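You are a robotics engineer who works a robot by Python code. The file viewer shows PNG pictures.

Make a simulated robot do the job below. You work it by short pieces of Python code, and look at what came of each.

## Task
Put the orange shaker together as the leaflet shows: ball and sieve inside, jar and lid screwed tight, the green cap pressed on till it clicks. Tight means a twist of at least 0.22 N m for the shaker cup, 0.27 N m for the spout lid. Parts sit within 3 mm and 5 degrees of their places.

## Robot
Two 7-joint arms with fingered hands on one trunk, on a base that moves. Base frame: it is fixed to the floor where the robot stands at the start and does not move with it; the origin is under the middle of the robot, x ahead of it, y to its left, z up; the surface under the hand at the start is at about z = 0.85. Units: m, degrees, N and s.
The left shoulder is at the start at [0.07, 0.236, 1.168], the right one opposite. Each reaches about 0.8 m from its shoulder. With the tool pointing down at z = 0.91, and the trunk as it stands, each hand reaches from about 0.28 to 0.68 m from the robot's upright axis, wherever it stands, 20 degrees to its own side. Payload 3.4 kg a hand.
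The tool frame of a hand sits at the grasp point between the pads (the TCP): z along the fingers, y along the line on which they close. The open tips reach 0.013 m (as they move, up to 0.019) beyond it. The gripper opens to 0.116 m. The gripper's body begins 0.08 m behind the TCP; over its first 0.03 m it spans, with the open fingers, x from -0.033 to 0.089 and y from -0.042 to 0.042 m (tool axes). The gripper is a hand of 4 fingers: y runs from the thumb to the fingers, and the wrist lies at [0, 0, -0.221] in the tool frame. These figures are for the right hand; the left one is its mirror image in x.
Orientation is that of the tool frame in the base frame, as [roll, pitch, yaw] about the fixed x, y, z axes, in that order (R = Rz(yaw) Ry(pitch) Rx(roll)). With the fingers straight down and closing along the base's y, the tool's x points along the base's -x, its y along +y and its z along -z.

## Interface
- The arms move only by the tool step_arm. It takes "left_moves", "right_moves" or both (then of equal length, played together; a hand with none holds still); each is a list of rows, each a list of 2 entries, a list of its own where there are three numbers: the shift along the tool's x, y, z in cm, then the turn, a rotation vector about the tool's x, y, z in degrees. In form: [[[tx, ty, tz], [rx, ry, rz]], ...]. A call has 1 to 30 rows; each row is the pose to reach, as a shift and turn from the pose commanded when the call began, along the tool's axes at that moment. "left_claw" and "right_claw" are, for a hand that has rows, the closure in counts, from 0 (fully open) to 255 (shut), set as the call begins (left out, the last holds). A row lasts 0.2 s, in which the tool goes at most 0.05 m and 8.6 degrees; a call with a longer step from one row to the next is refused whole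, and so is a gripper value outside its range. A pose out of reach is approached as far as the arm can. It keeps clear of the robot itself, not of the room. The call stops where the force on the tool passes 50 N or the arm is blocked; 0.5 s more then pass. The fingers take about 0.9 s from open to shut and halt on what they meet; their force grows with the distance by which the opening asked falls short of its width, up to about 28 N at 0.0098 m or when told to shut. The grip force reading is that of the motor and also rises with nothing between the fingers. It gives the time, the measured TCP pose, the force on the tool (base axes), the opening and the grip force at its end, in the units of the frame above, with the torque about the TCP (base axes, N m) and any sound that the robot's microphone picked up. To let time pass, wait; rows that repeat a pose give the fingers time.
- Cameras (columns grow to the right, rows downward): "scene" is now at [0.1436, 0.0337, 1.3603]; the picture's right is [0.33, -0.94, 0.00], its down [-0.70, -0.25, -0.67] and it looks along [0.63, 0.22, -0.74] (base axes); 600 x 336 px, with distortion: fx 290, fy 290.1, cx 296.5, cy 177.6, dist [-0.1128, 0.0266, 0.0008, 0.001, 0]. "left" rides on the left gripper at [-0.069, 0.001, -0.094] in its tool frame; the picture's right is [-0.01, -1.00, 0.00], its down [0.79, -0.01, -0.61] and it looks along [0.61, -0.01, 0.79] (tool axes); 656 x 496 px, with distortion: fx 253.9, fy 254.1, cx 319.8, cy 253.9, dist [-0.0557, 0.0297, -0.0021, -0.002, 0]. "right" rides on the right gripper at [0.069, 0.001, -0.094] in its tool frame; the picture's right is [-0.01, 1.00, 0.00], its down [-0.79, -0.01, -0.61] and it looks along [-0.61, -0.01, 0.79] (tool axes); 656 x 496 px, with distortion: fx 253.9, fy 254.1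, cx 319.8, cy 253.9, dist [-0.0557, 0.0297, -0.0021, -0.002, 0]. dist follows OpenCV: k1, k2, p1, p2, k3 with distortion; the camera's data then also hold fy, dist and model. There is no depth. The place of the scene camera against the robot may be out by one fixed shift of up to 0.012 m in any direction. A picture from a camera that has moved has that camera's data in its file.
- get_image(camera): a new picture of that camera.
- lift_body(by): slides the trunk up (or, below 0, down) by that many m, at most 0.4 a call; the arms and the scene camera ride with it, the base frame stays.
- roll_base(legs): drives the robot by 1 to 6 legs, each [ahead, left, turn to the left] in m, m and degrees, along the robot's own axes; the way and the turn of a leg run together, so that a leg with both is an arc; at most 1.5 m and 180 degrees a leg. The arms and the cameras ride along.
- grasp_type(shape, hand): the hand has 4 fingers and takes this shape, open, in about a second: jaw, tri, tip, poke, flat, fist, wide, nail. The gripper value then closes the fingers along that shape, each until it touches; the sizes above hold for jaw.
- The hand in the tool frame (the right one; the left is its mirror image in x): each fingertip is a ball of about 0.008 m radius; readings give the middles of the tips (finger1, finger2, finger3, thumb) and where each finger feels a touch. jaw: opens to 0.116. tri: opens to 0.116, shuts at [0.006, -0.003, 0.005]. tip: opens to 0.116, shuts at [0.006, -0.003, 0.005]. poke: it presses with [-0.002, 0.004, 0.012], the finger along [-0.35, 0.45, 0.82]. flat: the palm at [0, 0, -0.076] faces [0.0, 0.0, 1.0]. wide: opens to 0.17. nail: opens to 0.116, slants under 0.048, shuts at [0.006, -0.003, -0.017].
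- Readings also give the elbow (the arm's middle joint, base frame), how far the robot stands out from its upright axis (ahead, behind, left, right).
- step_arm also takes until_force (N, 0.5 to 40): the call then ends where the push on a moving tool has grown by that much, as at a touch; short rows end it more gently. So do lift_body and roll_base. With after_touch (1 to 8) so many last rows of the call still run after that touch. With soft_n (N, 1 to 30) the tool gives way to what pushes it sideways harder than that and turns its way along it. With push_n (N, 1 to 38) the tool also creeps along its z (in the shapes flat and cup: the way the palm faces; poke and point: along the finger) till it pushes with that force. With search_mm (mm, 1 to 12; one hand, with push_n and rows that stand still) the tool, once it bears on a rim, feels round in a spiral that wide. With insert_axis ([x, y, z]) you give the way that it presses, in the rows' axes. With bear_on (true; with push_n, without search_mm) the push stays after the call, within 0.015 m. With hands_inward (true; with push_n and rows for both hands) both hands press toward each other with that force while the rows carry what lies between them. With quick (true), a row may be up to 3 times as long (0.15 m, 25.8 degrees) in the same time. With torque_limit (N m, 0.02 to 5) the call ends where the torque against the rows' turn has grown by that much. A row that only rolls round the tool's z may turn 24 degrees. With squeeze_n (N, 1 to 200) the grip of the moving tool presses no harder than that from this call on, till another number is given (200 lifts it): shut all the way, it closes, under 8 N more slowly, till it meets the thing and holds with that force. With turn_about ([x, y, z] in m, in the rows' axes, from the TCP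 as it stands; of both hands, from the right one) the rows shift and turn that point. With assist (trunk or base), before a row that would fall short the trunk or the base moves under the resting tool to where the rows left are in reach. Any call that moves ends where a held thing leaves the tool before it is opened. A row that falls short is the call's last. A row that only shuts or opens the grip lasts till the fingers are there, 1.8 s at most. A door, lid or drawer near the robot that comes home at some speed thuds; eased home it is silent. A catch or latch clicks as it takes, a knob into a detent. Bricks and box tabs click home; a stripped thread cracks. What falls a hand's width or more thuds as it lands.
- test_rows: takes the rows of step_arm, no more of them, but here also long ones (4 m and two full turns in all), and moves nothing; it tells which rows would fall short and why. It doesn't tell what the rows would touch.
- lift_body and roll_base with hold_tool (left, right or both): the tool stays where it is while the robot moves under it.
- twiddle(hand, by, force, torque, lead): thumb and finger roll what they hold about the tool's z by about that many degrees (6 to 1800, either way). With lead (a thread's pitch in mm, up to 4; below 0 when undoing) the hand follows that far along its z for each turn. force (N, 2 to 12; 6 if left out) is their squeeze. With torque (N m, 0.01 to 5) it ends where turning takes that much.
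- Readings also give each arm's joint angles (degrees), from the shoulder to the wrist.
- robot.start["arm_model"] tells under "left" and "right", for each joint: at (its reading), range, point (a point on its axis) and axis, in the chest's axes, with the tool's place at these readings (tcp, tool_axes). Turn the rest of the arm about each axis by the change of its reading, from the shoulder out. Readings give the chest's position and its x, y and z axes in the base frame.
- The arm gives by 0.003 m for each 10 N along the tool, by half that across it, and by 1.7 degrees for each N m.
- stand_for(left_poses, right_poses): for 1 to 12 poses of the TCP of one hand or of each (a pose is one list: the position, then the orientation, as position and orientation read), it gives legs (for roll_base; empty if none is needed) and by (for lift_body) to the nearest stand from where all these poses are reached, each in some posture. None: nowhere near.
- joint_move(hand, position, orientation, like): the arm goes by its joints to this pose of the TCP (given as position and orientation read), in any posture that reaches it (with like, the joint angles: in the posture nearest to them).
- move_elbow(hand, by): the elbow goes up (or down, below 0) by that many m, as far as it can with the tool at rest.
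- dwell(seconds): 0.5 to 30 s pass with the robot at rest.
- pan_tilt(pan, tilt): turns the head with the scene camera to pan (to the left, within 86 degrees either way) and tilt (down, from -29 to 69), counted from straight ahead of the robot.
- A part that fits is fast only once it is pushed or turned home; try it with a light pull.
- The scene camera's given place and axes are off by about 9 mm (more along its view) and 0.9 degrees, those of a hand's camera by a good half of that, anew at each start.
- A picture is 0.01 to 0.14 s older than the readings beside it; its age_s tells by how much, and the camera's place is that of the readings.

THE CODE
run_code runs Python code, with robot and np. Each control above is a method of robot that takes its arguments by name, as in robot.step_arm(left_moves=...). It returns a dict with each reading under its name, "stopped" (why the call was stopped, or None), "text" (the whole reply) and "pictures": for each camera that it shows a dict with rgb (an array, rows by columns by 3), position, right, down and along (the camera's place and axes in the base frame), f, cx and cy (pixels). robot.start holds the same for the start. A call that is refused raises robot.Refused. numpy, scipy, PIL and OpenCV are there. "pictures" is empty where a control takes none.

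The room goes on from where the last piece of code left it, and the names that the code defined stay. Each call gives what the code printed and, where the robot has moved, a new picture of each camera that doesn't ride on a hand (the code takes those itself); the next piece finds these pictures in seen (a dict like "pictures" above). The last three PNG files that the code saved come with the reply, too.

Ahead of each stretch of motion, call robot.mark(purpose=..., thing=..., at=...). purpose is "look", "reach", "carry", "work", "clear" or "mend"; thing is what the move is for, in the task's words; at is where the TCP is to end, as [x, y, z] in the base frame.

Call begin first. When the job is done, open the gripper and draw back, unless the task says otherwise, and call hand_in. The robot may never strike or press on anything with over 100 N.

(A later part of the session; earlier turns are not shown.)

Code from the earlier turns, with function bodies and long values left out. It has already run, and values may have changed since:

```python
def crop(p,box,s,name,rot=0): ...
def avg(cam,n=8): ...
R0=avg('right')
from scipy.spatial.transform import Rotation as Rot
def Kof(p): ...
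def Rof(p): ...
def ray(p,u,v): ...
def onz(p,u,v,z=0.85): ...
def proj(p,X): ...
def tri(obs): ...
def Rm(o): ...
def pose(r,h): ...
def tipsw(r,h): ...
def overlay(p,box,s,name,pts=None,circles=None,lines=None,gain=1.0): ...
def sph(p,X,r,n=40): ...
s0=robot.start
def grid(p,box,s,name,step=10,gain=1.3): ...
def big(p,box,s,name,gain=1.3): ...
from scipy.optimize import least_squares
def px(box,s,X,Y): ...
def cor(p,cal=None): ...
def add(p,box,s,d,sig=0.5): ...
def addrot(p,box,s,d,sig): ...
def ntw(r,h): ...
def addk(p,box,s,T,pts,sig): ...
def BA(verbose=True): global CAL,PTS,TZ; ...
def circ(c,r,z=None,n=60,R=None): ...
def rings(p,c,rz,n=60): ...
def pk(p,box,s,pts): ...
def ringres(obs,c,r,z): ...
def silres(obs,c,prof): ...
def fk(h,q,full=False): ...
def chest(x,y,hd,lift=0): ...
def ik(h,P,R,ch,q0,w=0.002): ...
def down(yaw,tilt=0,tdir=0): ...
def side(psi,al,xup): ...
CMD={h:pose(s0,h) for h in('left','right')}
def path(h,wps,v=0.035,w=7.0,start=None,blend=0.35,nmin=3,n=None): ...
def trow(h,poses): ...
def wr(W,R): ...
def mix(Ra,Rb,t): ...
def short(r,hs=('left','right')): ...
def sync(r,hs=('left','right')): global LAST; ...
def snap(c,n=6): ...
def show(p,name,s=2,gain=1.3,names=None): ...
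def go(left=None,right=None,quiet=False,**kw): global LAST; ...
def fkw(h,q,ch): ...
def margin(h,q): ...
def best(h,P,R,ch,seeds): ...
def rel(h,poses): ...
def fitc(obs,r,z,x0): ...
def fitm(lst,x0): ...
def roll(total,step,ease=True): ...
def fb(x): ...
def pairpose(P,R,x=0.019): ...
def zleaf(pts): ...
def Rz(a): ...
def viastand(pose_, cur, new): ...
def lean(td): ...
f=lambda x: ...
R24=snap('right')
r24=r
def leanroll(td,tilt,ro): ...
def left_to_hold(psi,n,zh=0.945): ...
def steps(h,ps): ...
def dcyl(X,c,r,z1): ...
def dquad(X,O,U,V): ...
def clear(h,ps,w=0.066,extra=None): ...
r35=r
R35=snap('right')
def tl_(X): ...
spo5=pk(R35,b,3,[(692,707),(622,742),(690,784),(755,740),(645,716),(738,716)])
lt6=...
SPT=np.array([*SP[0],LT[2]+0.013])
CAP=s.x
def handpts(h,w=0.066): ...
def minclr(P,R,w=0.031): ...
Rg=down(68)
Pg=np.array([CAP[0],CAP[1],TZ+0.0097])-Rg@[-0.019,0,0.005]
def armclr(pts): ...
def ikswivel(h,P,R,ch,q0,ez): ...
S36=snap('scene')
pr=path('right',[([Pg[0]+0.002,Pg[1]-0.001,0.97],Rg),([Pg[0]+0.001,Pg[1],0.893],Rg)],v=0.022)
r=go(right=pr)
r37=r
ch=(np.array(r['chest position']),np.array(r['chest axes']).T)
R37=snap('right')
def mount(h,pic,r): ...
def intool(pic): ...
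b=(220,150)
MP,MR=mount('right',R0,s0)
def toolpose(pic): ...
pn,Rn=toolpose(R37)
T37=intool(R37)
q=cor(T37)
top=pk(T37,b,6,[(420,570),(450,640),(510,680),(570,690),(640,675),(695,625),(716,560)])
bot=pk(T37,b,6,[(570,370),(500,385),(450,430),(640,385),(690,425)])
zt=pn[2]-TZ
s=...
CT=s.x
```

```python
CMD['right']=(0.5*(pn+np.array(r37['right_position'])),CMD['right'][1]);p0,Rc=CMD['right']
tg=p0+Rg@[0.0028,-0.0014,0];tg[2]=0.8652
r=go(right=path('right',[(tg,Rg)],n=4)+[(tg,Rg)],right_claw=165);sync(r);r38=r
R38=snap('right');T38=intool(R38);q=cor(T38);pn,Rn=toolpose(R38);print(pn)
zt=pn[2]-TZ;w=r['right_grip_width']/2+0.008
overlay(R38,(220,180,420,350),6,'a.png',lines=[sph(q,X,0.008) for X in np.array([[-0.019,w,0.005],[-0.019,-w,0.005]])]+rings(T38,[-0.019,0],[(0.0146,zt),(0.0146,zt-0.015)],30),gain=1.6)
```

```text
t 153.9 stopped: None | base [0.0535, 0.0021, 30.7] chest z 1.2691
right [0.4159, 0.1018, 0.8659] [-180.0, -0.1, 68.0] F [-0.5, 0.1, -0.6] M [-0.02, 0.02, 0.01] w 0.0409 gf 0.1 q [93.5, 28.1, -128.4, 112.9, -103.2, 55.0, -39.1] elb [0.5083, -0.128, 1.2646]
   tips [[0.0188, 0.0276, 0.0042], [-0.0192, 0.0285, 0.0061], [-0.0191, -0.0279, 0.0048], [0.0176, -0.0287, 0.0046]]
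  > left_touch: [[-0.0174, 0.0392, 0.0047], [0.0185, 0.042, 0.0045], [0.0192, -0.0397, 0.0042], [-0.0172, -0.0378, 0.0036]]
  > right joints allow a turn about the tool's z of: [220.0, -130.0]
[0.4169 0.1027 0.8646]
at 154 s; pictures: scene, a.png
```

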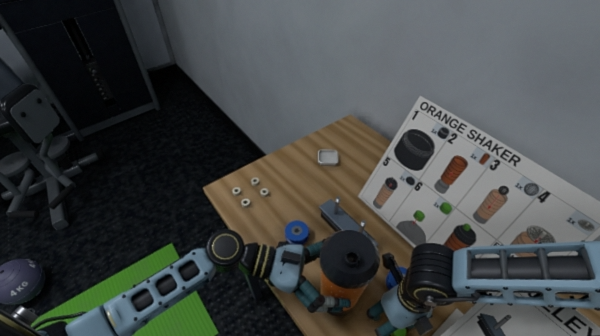

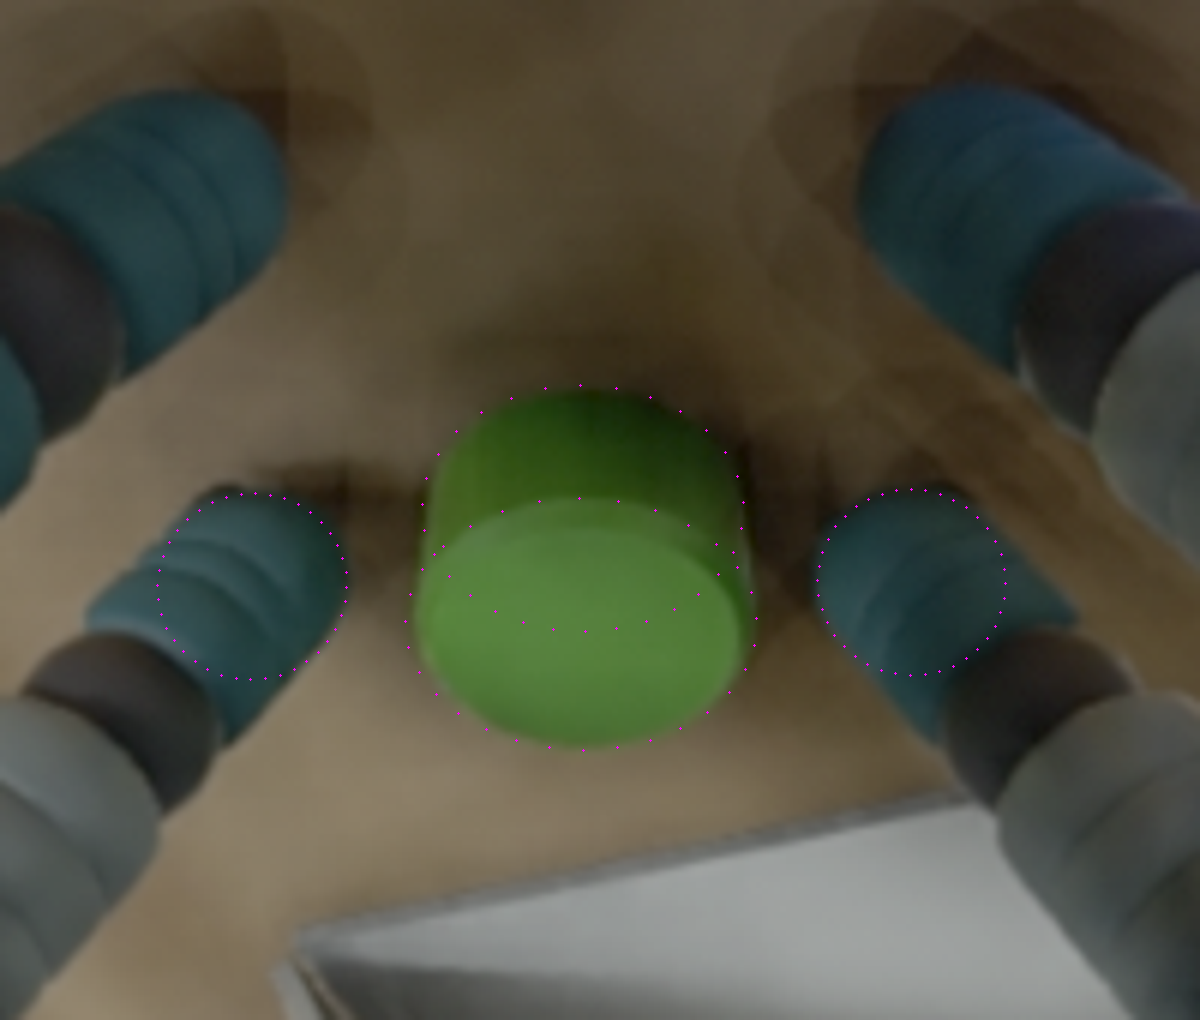

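```python
r=go(right=[CMD['right']]*5,right_claw=255,squeeze_n=12);sync(r);r39=r
R39=snap('right');T39=intool(R39);q=cor(T39)
overlay(R39,(220,180,420,350),6,'b.png',lines=rings(T39,[-0.019,0],[(0.0146,zt),(0.0146,zt-0.015)],30),gain=1.6)
p0,Rc=CMD['right']
Ps=np.array([SPT[0],SPT[1],1.097])-Rg@[-0.019,0,0]
wp=[([p0[0]+0.001,p0[1]-0.003,0.96],Rg),([p0[0]-0.001,p0[1]-0.003,1.06],Rg),([0.40,0.13,1.112],Rg),(Ps+[0.005,-0.01,0.012],Rg),(Ps,Rg)]
pr=path('right',wp,v=0.028,blend=0.8);capp=np.array([[-0.019+0.008*np.cos(a),0.008*np.sin(a),0.008,0.007] for a in np.arange(0,6.28,0.8)])
print(len(pr),clear('right',pr[:-3],0.02,capp),trow('right',pr));print(np.array([p for p,_ in pr])[-8:])
```

```text
t 159.8 stopped: None | base [0.0535, 0.0021, 30.7] chest z 1.2691
right [0.4161, 0.1017, 0.8659] [-180.0, -0.2, 68.0] F [0.1, -0.2, -0.1] M [0.04, 0.04, -0.01] w 0.0095 gf 11.9 q [93.5, 28.1, -128.4, 113.0, -103.2, 55.0, -39.0] elb [0.5083, -0.128, 1.2646]
   tips [[0.0201, 0.0078, 0.0036], [-0.0188, 0.0186, 0.0038], [-0.0188, -0.0201, 0.0041], [0.0182, -0.0029, 0.0031]]
  > left_mean force: [-0.04, 0.09, 1.67]
  > left_touch: [[-0.0182, 0.0396, 0.0053], [0.0194, 0.0414, 0.0057], [0.019, -0.0405, 0.0034], [-0.0174, -0.0384, 0.0033]]
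  > right_mean force: [0.1, -0.05, 0.01]
  > right_touch: [-, [-0.0195, 0.0137, 0.0036], [-0.0202, -0.0133, 0.004], -]
  > right joints allow a turn about the tool's z of: [220.0, -130.0]
15 {'cup': (0.016, 5), 'pleaf': (0.019, 0), 'oleaf': (0.119, 0), 'knob': (0.204, 0), 'pu1': (0.193, 0), 'pu2': (0.02, 0), 'pins': (0.101, 0), 'lhand': (0.036, 2)} every row is in reach
[[0.4144 0.1003 1.0584]
 [0.4087 0.112  1.0821]
 [0.4019 0.1261 1.1044]
 [0.3919 0.1473 1.1113]
 [0.3803 0.1723 1.1104]
 [0.3686 0.1973 1.1092]
 [0.361  0.2132 1.102 ]
 [0.3589 0.2175 1.097 ]]
at 161 s; pictures: scene, b.png
```

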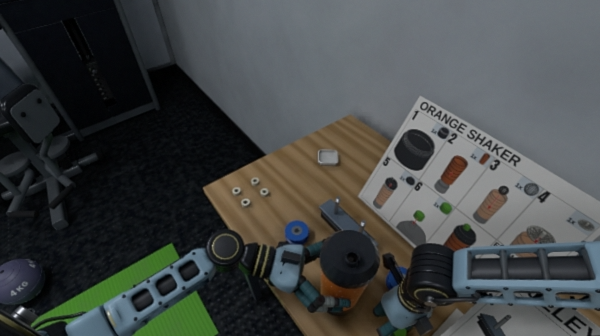

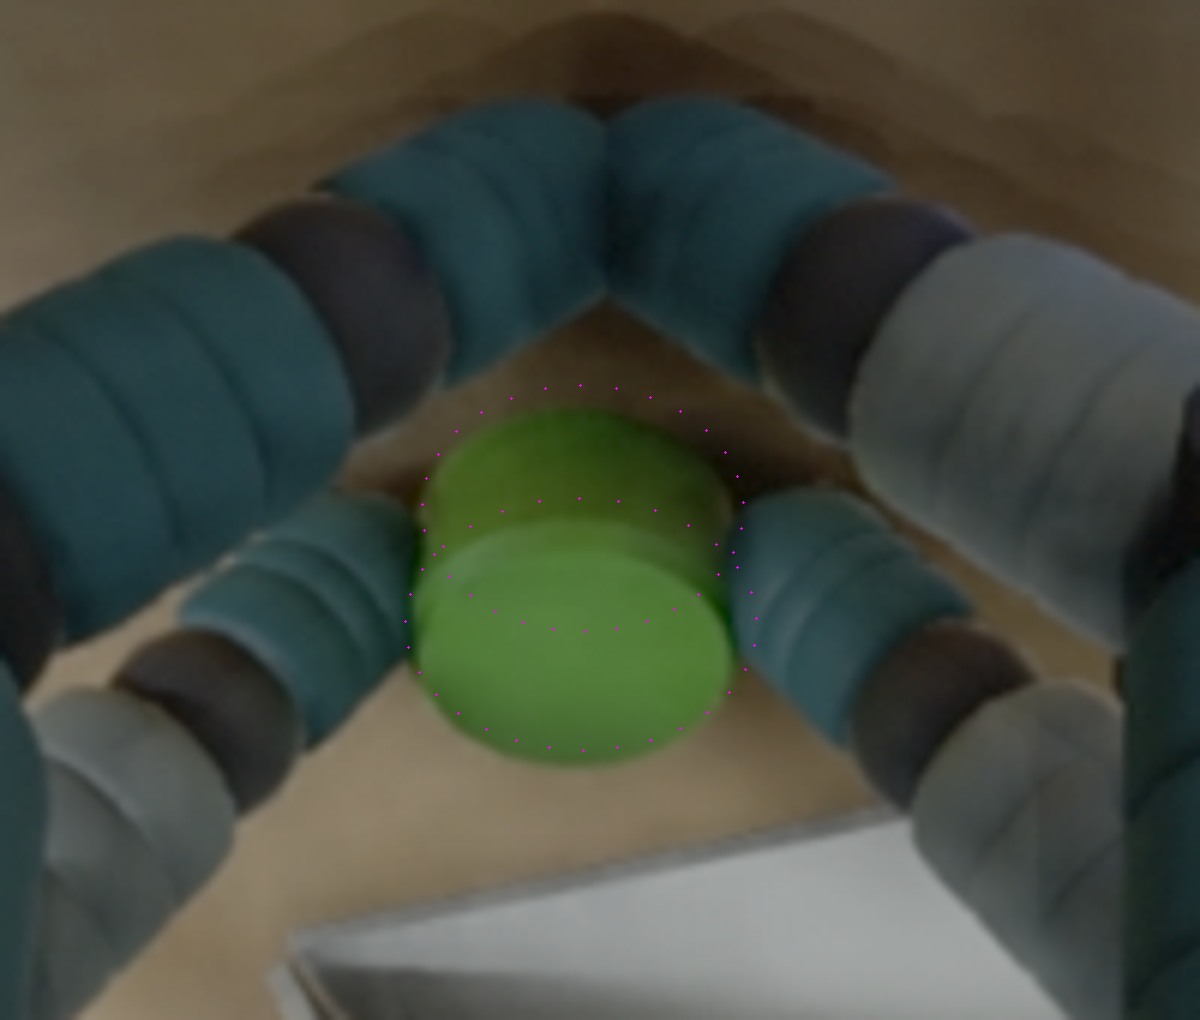

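```python
b=(220,180)
def capfit(T,top,bot):
    top=pk(T,b,6,top);bot=pk(T,b,6,bot)
    s=least_squares(lambda x:np.r_[ringres(top,x[:2],0.0140,x[2]-0.0145),ringres(bot,x[:2],0.0143,x[2]),(x[2]-0.0147)/0.001],[-0.02,0,0.0147],x_scale=0.001);return s.x,np.round(s.fun,1)
print('before',capfit(T38,[(415,620),(450,697),(520,738),(585,747),(660,735),(725,690),(755,620)],[(585,388),(510,402),(450,450),(660,402),(720,450)]))
CT,e=capfit(T39,[(413,650),(445,718),(510,758),(575,768),(650,755),(710,712),(735,655)],[(580,408),(505,422),(445,465),(655,422),(715,468)]);print('now',CT,e)
Ps=np.array([SPT[0],SPT[1],1.097])-Rg@[CT[0],CT[1],0]
wp=[([p0[0]+0.001,p0[1]-0.003,0.96],Rg),([p0[0]-0.001,p0[1]-0.003,1.06],Rg),([0.40,0.13,1.112],Rg),(Ps+[0.005,-0.01,0.012],Rg),(Ps,Rg)]
pr=path('right',wp,v=0.028,blend=0.8)
robot.mark(purpose='carry',thing='green cap',at=[float(Ps[0]),float(Ps[1]),1.08])
r=go(right=pr+[pr[-1]]);sync(r);r40=r
R40=snap('right');T40=intool(R40);S40=snap('scene')
big(R40,(220,180,420,350),6,'a.png',gain=2.2);big(S40,(305,220,390,320),11,'b.png',gain=2)
```

```text
before (array([-0.019 ,  0.0003,  0.0137]), array([-0.2, -0.2, -0.5, -0.5, -0.5,  0. , -0.4, -0.4, -0.5,  0.1, -0.5,  0.2, -1. ]))
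now [-0.0211 -0.0005  0.0135] [ 0.7 -0.2 -1.  -1.1 -0.9  0.2  1.1 -0.6 -0.4 -0.1 -0.9 -0.7 -1.2]
t 164.6 stopped: None | base [0.0535, 0.0021, 30.7] chest z 1.2712
right [0.3604, 0.2195, 1.0975] [-179.8, 0.4, 68.0] F [-0.3, 0.4, -0.2] M [0.02, 0.02, 0.01] w 0.0095 gf 12.0 q [114.7, 11.8, -104.5, 102.6, -67.5, 76.8, -42.1] elb [0.4651, -0.0594, 1.3762]
   tips [[0.0201, 0.0078, 0.0036], [-0.0188, 0.0186, 0.0038], [-0.0186, -0.0193, 0.0045], [0.0182, -0.0029, 0.0031]]
  > left_touch: [[-0.0179, 0.0411, 0.0048], [0.0185, 0.0417, 0.0049], [0.0192, -0.0397, 0.0036], [-0.018, -0.0384, 0.0037]]
  > right_touch: [-, [-0.0207, 0.0137, 0.0033], [-0.0206, -0.0138, 0.0046], -]
  > right joints allow a turn about the tool's z of: [250.0, -130.0]
at 166 s; pictures: scene, a.png, b.png
```

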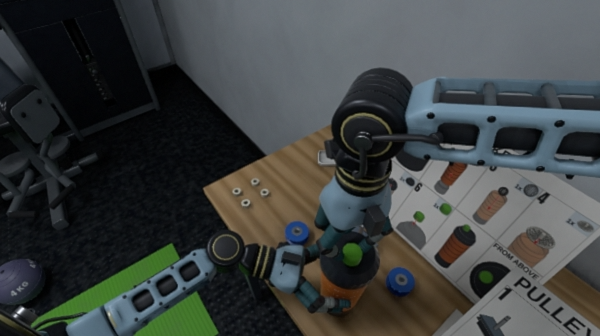

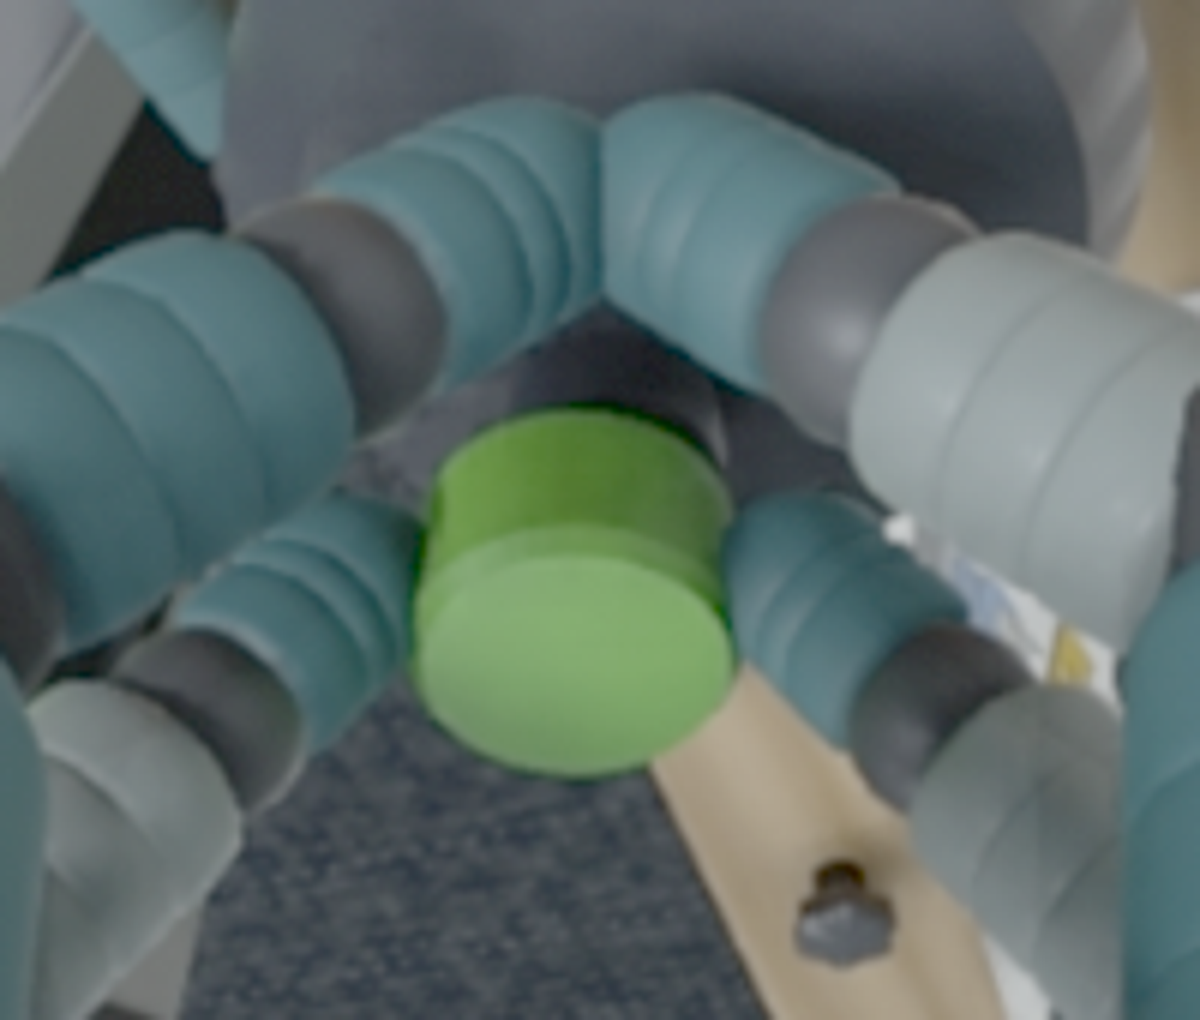

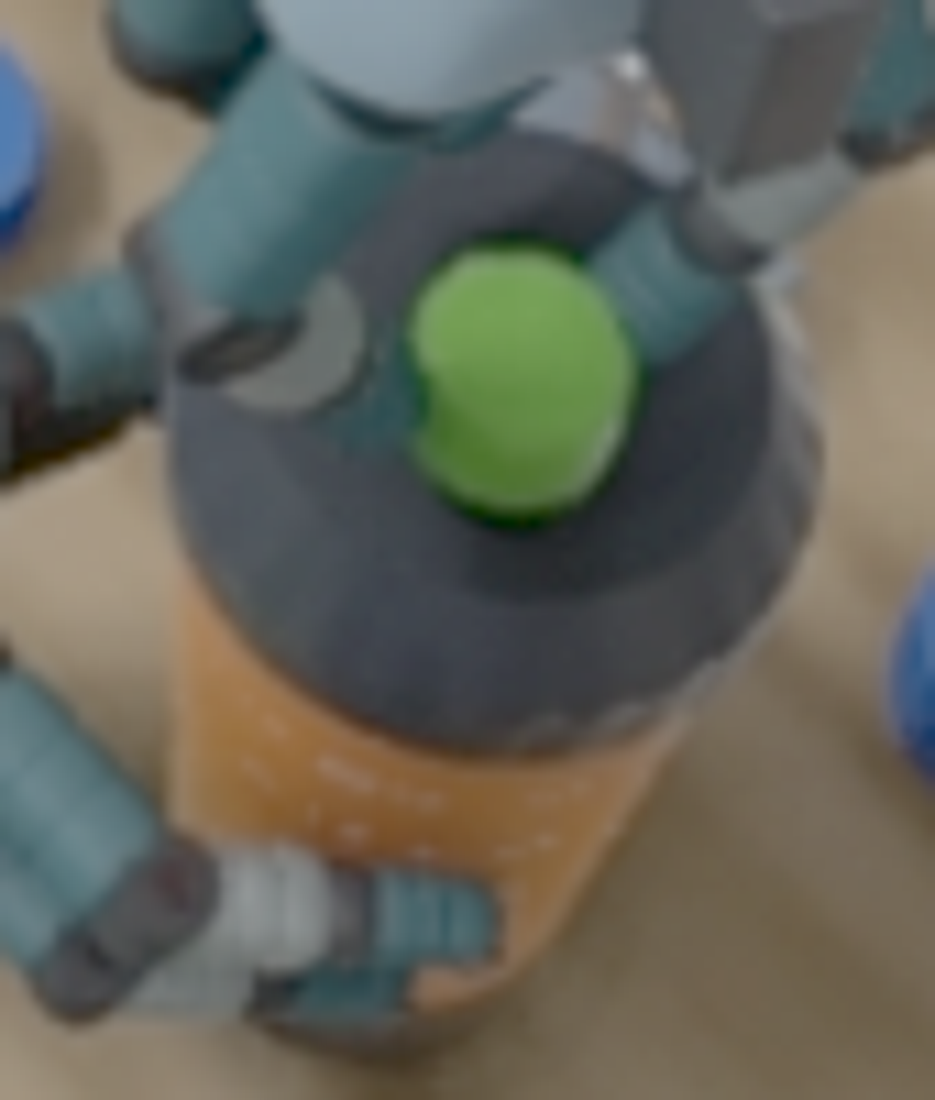

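```python
big(S36,(305,220,390,320),11,'c.png',gain=2.4)
overlay(R40,(280,215,360,275),15,'a.png',gain=3)
CT,e=capfit(T40,[(412,655),(445,724),(510,765),(575,776),(650,762),(710,718),(735,660)],[(580,407),(505,421),(445,465),(655,421),(715,468)]);print('cap in tool',CT,e)
pn,Rn=toolpose(R40);pm,Rm_=pose(r40,'right');print(pn,pm)
print('spout in tool by old estimate',Rm_.T@(SPT-pm))
T35=intool(R35);b=(130,80)
lt6t=[(T35,u,v) for _,u,v in lt6];spo5t=[(T35,u,v) for _,u,v in spo5]
s=least_squares(lambda x:ringres(lt6t,x[:2],0.0385,x[2]),[0,0,-0.018],x_scale=0.001);lt_=s.x;sp_=least_squares(lambda x:ringres(spo5t,x,0.0085,lt_[2]-0.013),[-0.011,0.015],x_scale=0.001).x
p35,R35_=pose(r35,'right');print('lid in tool',lt_,'spout',sp_,'world',p35+R35_@[*sp_,lt_[2]-0.013],p35+R35_@lt_)
zt_=pm[2]-1.0617
s=least_squares(lambda x:ringres(pk(T40,(220,180),6,[(235,50),(222,140),(228,215),(1020,30),(1065,110),(1087,200)]),x[:2],0.0385,zt_),[0,0],x_scale=0.001);print('lid centre in tool now',s.x,np.round(s.fun,1),'-> spout',s.x+(Rm_.T@R35_@[*(sp_-lt_[:2]),0])[:2])
```

```text
cap in tool [-0.0206 -0.0005  0.0126] [ 0.7 -0.4 -1.5 -1.8 -1.4  0.   1.2 -1.1 -0.8 -0.2 -1.3 -0.8 -2.1]
[0.3601 0.2204 1.0963] [0.3604 0.2195 1.0975]
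spout in tool by old estimate [-0.0213 -0.0006  0.0229]
lid in tool [-0.001   0.0013 -0.0194] spout [-0.0117  0.0167] world [0.351  0.1988 1.0752] [0.3656 0.2105 1.0622]
lid centre in tool now [0.0013 0.0059] [-1.7 -1.5 -1.5  2.9 -1.7 -6.1] -> spout [-0.015  -0.0033]
at 166 s; pictures: c.png, a.png
```

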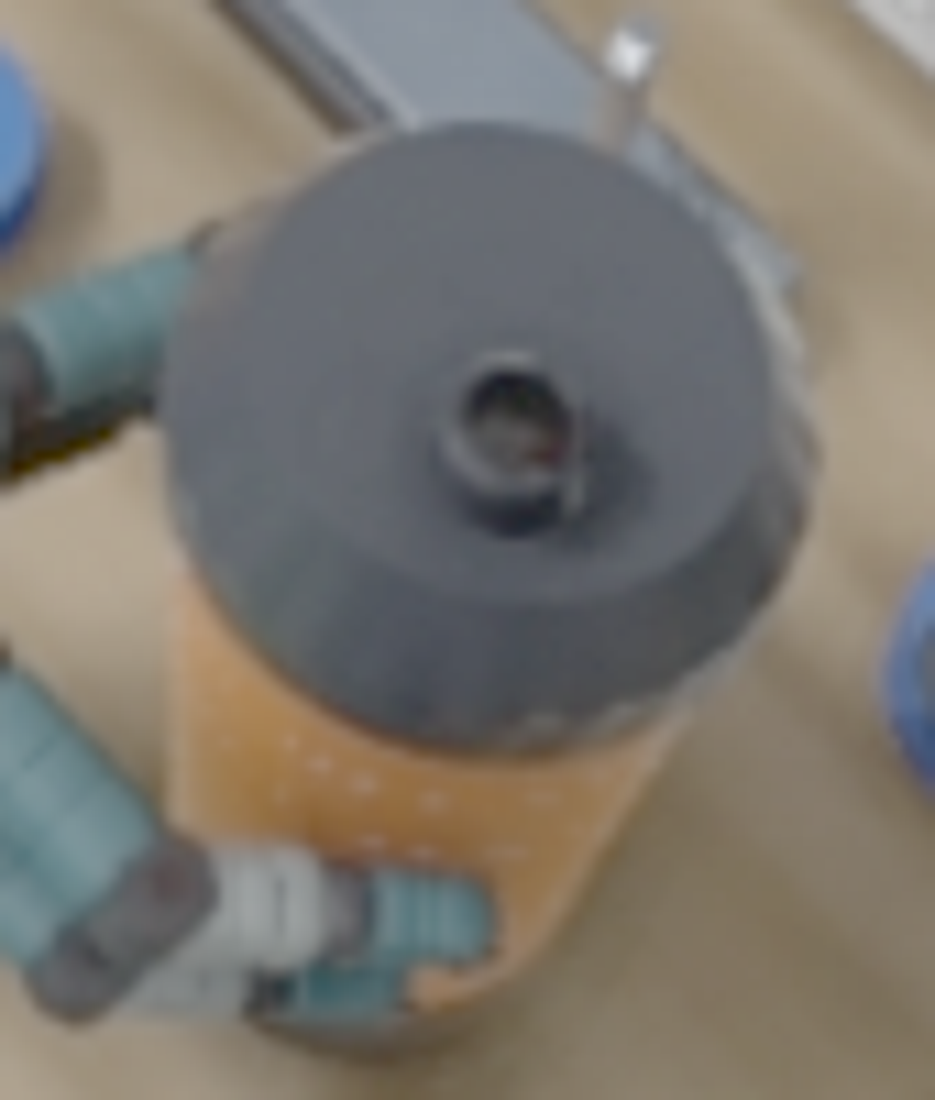

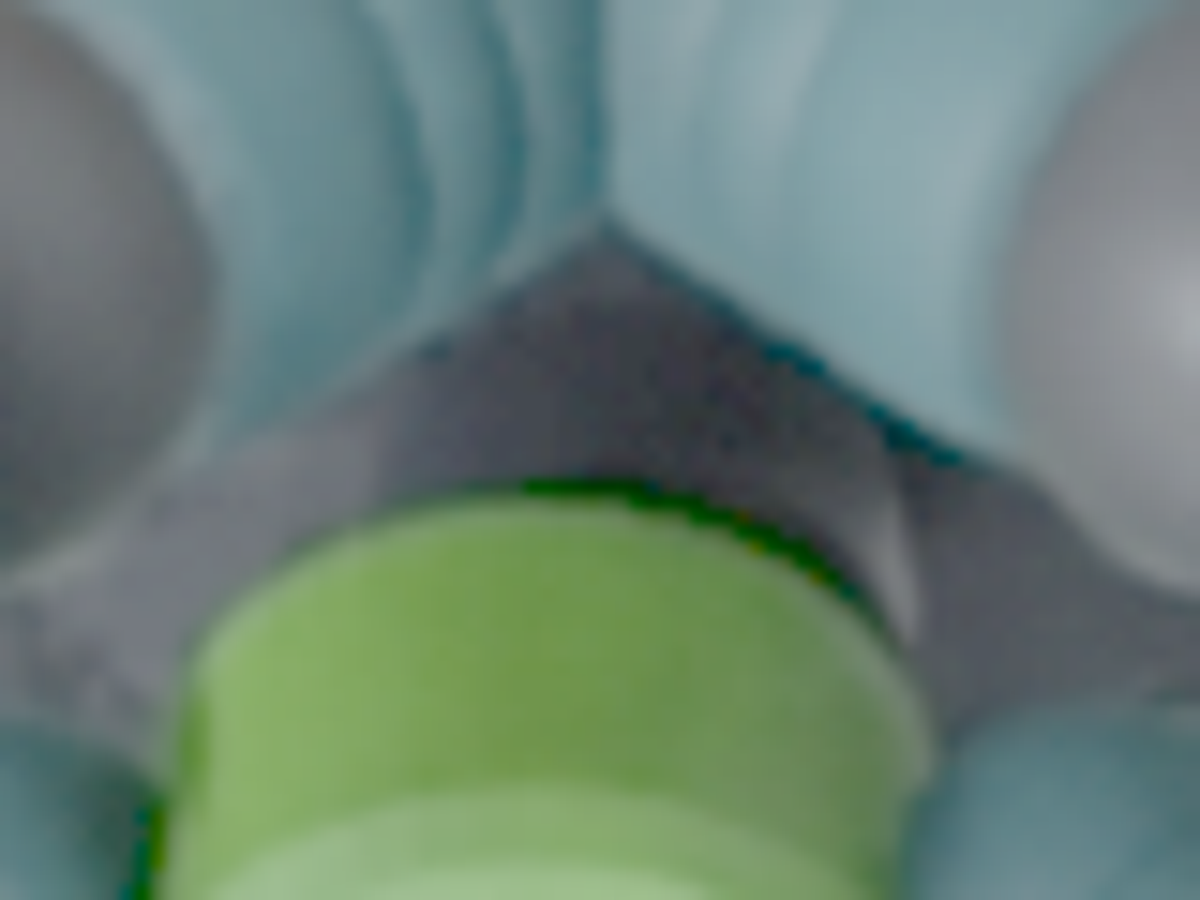

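```python
import inspect
print(CMD['right'])
S41=snap('scene'); R41=snap('right'); L41=snap('left')
big(S41,(305,220,390,320),10,'a.png')
big(R41,(230,150,420,380),5,'b.png')
big(L41,(0,0,656,496),1.5,'c.png')
```

```text
(array([0.3604, 0.2195, 1.0975]), array([[ 0.3746,  0.9272, -0.0059],
       [ 0.9272, -0.3746, -0.0052],
       [-0.007 , -0.0035, -1.    ]]))
at 169 s; pictures: a.png, b.png, c.png
```

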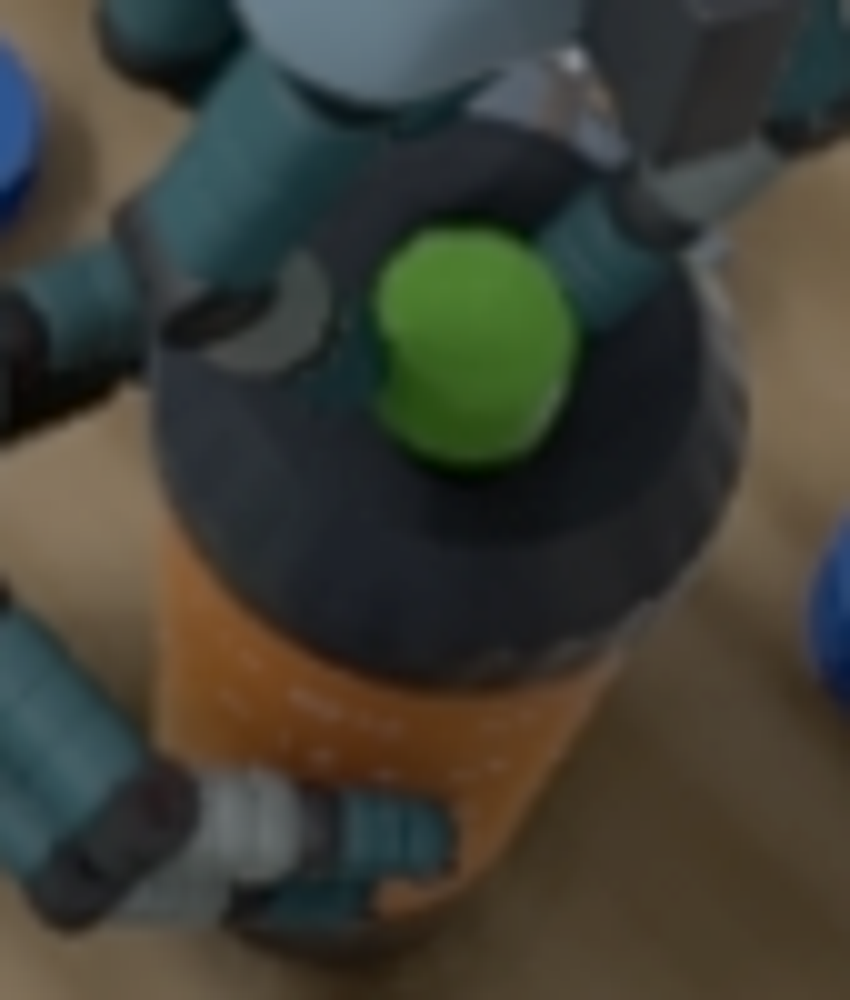

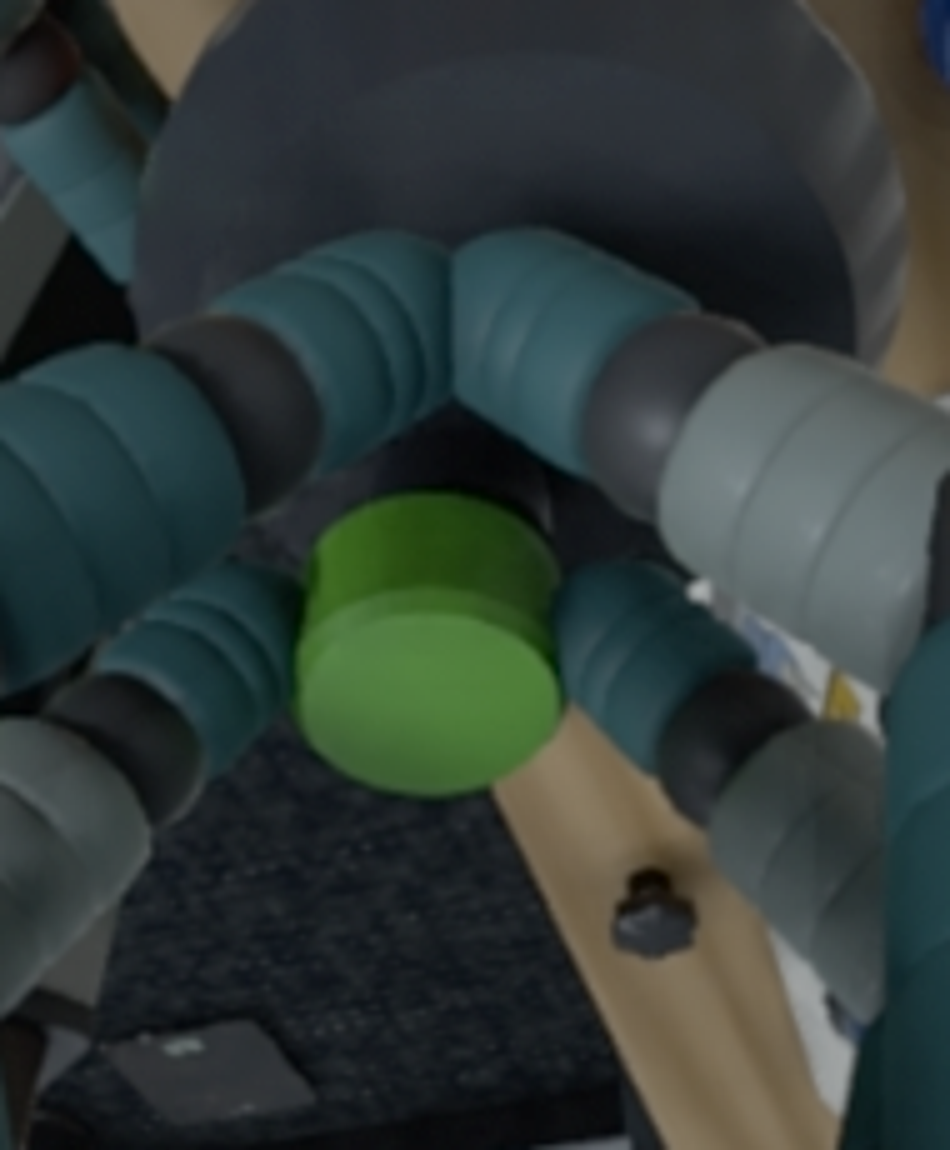

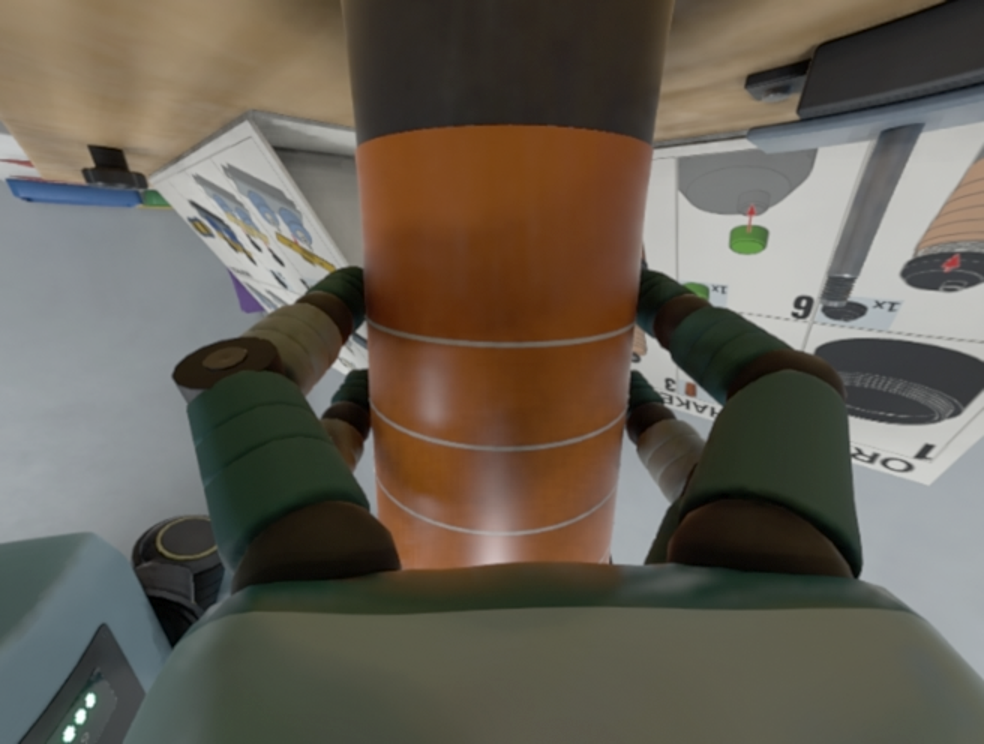

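```python
box=(325,225,385,295)
big(S36,box,14,'a.png',gain=2.8)
big(S41,box,14,'b.png',gain=2.2)
R41=snap('right',12)
big(R41,(285,215,360,285),13,'c.png',gain=4.0)
for S in (S36,S41): print(S['position'],S['along'])
```

```text
[0.1604 0.1021 1.4644] [ 0.4281  0.5168 -0.7414]
[0.1605 0.1032 1.4635] [ 0.428   0.5163 -0.7418]
at 172 s; pictures: a.png, b.png, c.png
```

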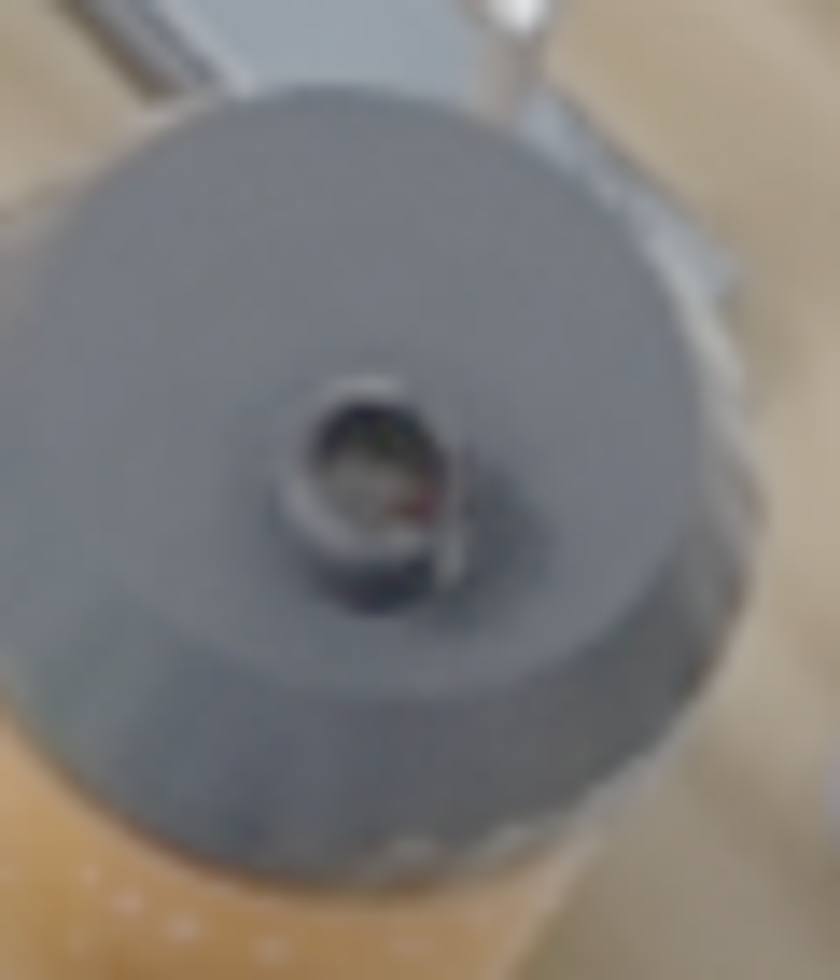

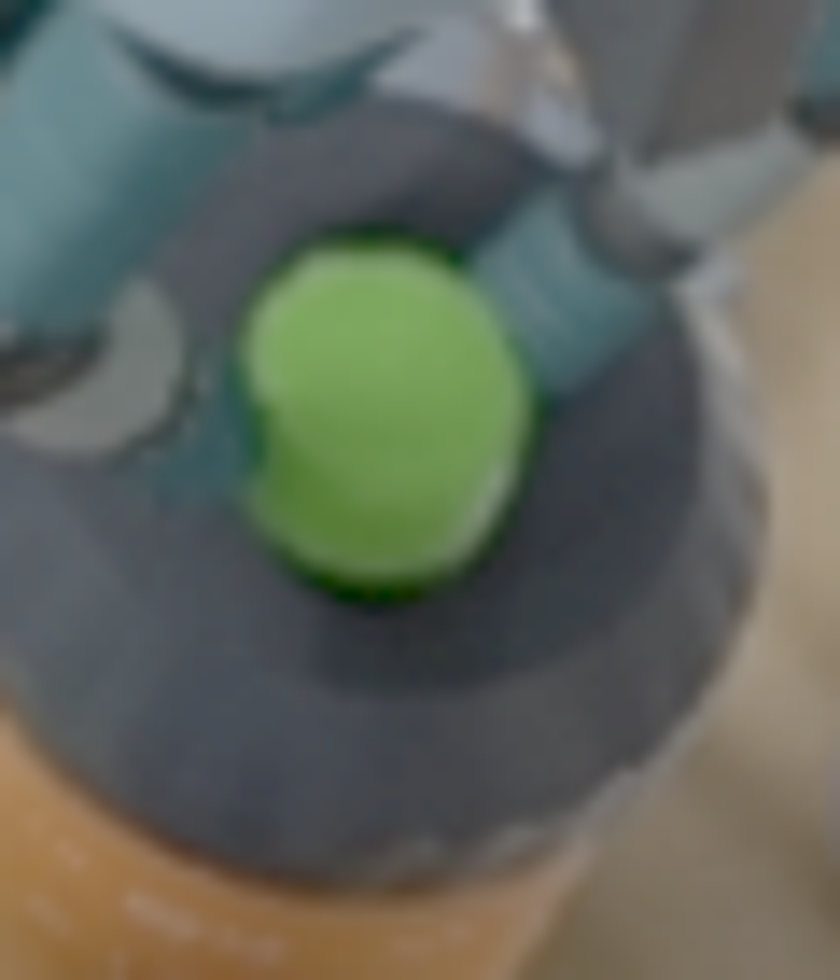

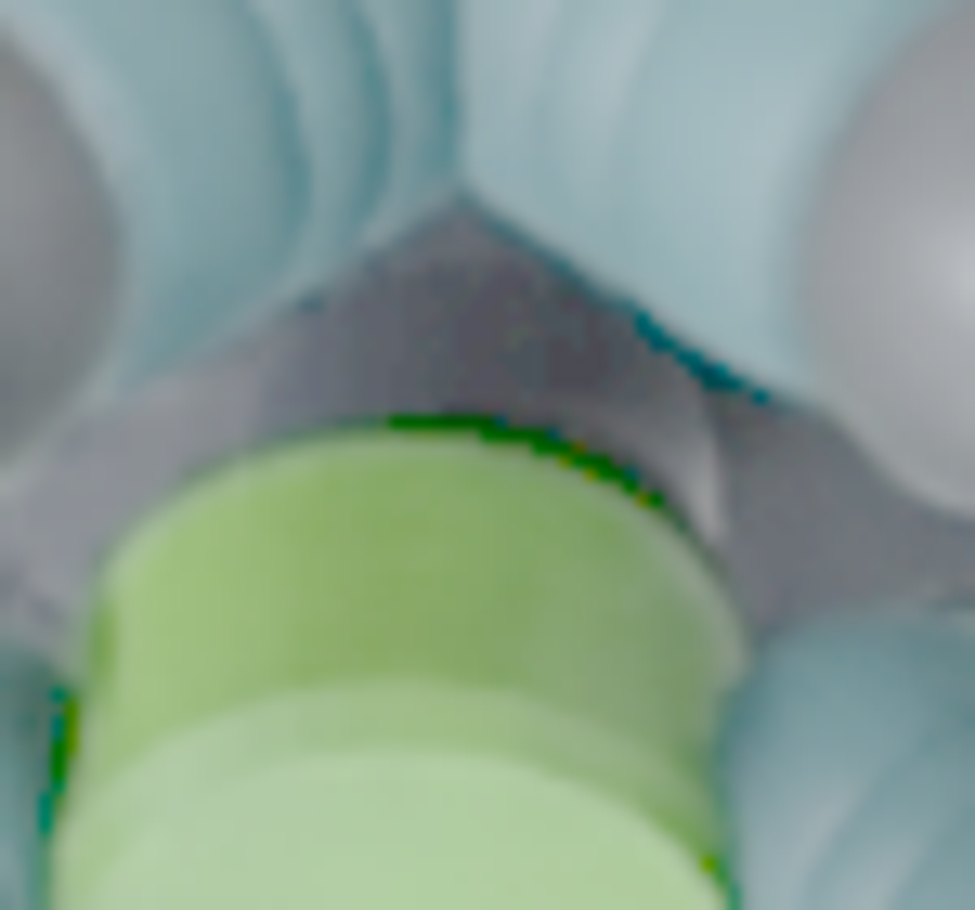

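```python
box=(325,225,385,295)
a=onz(cor(S36),*px(box,14,375,468),1.075)
print('spout top',a)
def circ(c,r,n=90):
    t=np.linspace(0,2*np.pi,n,endpoint=False);return np.c_[c[0]+r*np.cos(t),c[1]+r*np.sin(t),np.full(n,c[2])]
# fit cap to outline in S41
top=[(243,350),(270,290),(320,250),(375,238),(440,255),(495,305),(525,370),(530,410)]
bot=[(252,515),(290,555),(340,583),(385,590),(440,578),(485,540)]
from scipy.optimize import least_squares
for zt in (1.097,1.099,1.101):
    Pt=np.array([onz(cor(S41),*px(box,14,*q),zt) for q in top]);Pb=np.array([onz(cor(S41),*px(box,14,*q),zt-0.015) for q in bot])
    f=lambda x:np.r_[np.linalg.norm(Pt[:,:2]-x[:2],axis=1)-x[2],np.linalg.norm(Pb[:,:2]-x[:2],axis=1)-(x[2]-0.0005)]
    s=least_squares(f,[0.35,0.2,0.014]);print(zt,s.x,np.round(s.fun*1000,1))
    d=a[:2]-s.x[:2];print('  offset world',d*1000,'tool',(Rg.T@np.r_[d,0])*1000)
overlay(S36,box,14,'a.png',lines=[proj(cor(S36),circ(a,0.0085)),proj(cor(S36),circ(a,0.011)),proj(cor(S36),circ(a-[0,0,0.013],0.011))],gain=2.8)
# hand cam overlay
T=intool(R41)
p0,R0=CMD['right']
def tc(x,y,z,r): return proj(T,circ([x,y,z],r))
overlay(R41,(280,205,365,315),10,'b.png',lines=[tc(-0.021,-0.0005,-0.0015,0.0143),tc(-0.021,-0.0005,0.0135,0.014),tc(-0.021,0.0035,0.0225,0.011),tc(-0.021,0.0035,0.0355,0.011)],gain=4)
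```

```text
spout top [0.3543 0.2036 1.075 ]
1.097 [0.3514 0.2045 0.0157] [-0.9 -0.5  0.5  1.1  0.8 -0.5 -1.1 -0.8 -0.5 -0.2  0.5  0.7  0.7  0.2]
  offset world [ 2.9301 -0.9083] tool [0.2555 3.057  0.    ]
1.099 [0.3504 0.204  0.0156] [-0.9 -0.5  0.5  1.1  0.8 -0.5 -1.1 -0.8 -0.5 -0.2  0.5  0.7  0.7  0.2]
  offset world [ 3.9034 -0.3793] tool [1.1106 3.7612 0.    ]
1.101 [0.3494 0.2034 0.0155] [-0.9 -0.5  0.5  1.1  0.7 -0.5 -1.1 -0.8 -0.5 -0.2  0.5  0.7  0.7  0.2]
  offset world [4.8766 0.1498] tool [1.9657 4.4654 0.    ]
at 172 s; pictures: a.png, b.png
```

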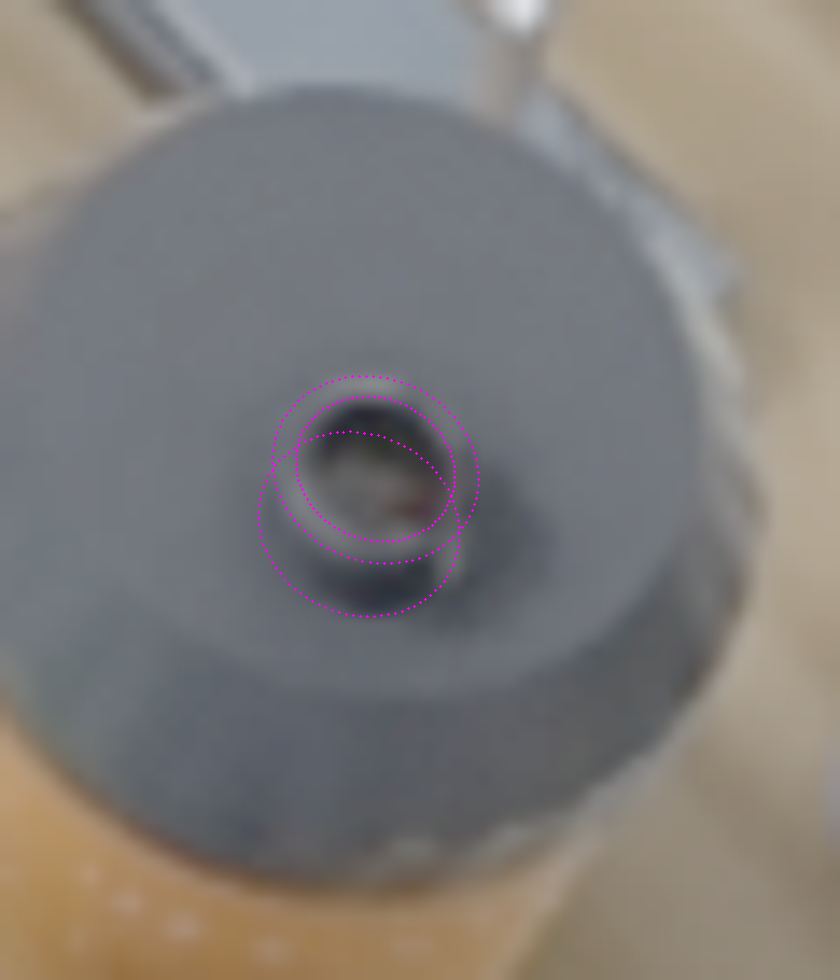

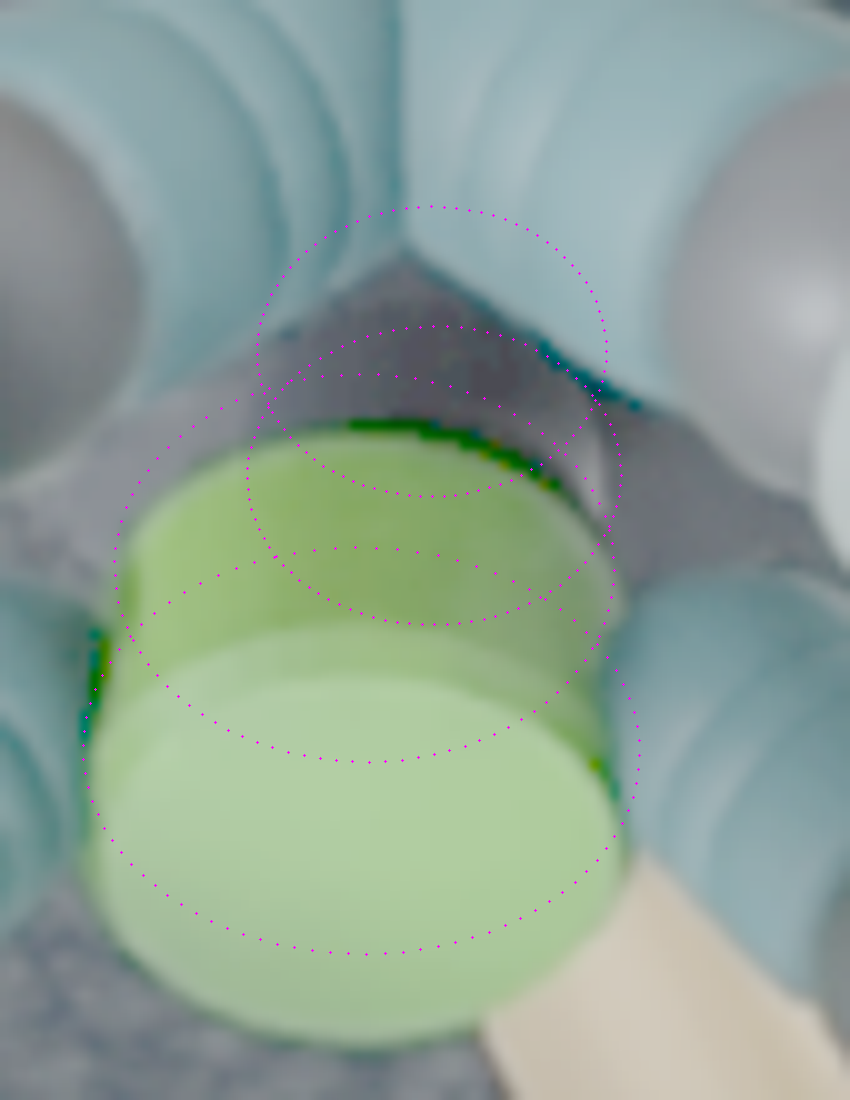

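```python
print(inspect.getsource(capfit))
print(MP,MR)
big(R40,(280,205,365,320),9,'a.png',gain=1.8)
big(R41,(280,205,365,320),9,'b.png',gain=1.8)
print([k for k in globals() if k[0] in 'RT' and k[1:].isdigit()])
```

```text
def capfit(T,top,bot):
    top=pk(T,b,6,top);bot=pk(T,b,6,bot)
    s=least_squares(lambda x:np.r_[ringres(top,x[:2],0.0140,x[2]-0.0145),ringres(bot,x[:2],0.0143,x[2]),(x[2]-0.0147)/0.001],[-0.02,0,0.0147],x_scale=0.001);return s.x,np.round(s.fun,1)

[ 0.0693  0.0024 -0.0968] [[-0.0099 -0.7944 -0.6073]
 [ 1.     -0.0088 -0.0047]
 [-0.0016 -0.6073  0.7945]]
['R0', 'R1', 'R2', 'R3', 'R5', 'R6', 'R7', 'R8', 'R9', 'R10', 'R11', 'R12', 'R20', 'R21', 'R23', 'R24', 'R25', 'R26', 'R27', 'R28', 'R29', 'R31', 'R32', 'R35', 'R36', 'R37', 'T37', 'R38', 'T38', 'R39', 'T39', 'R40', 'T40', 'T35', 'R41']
at 172 s; pictures: a.png, b.png
```

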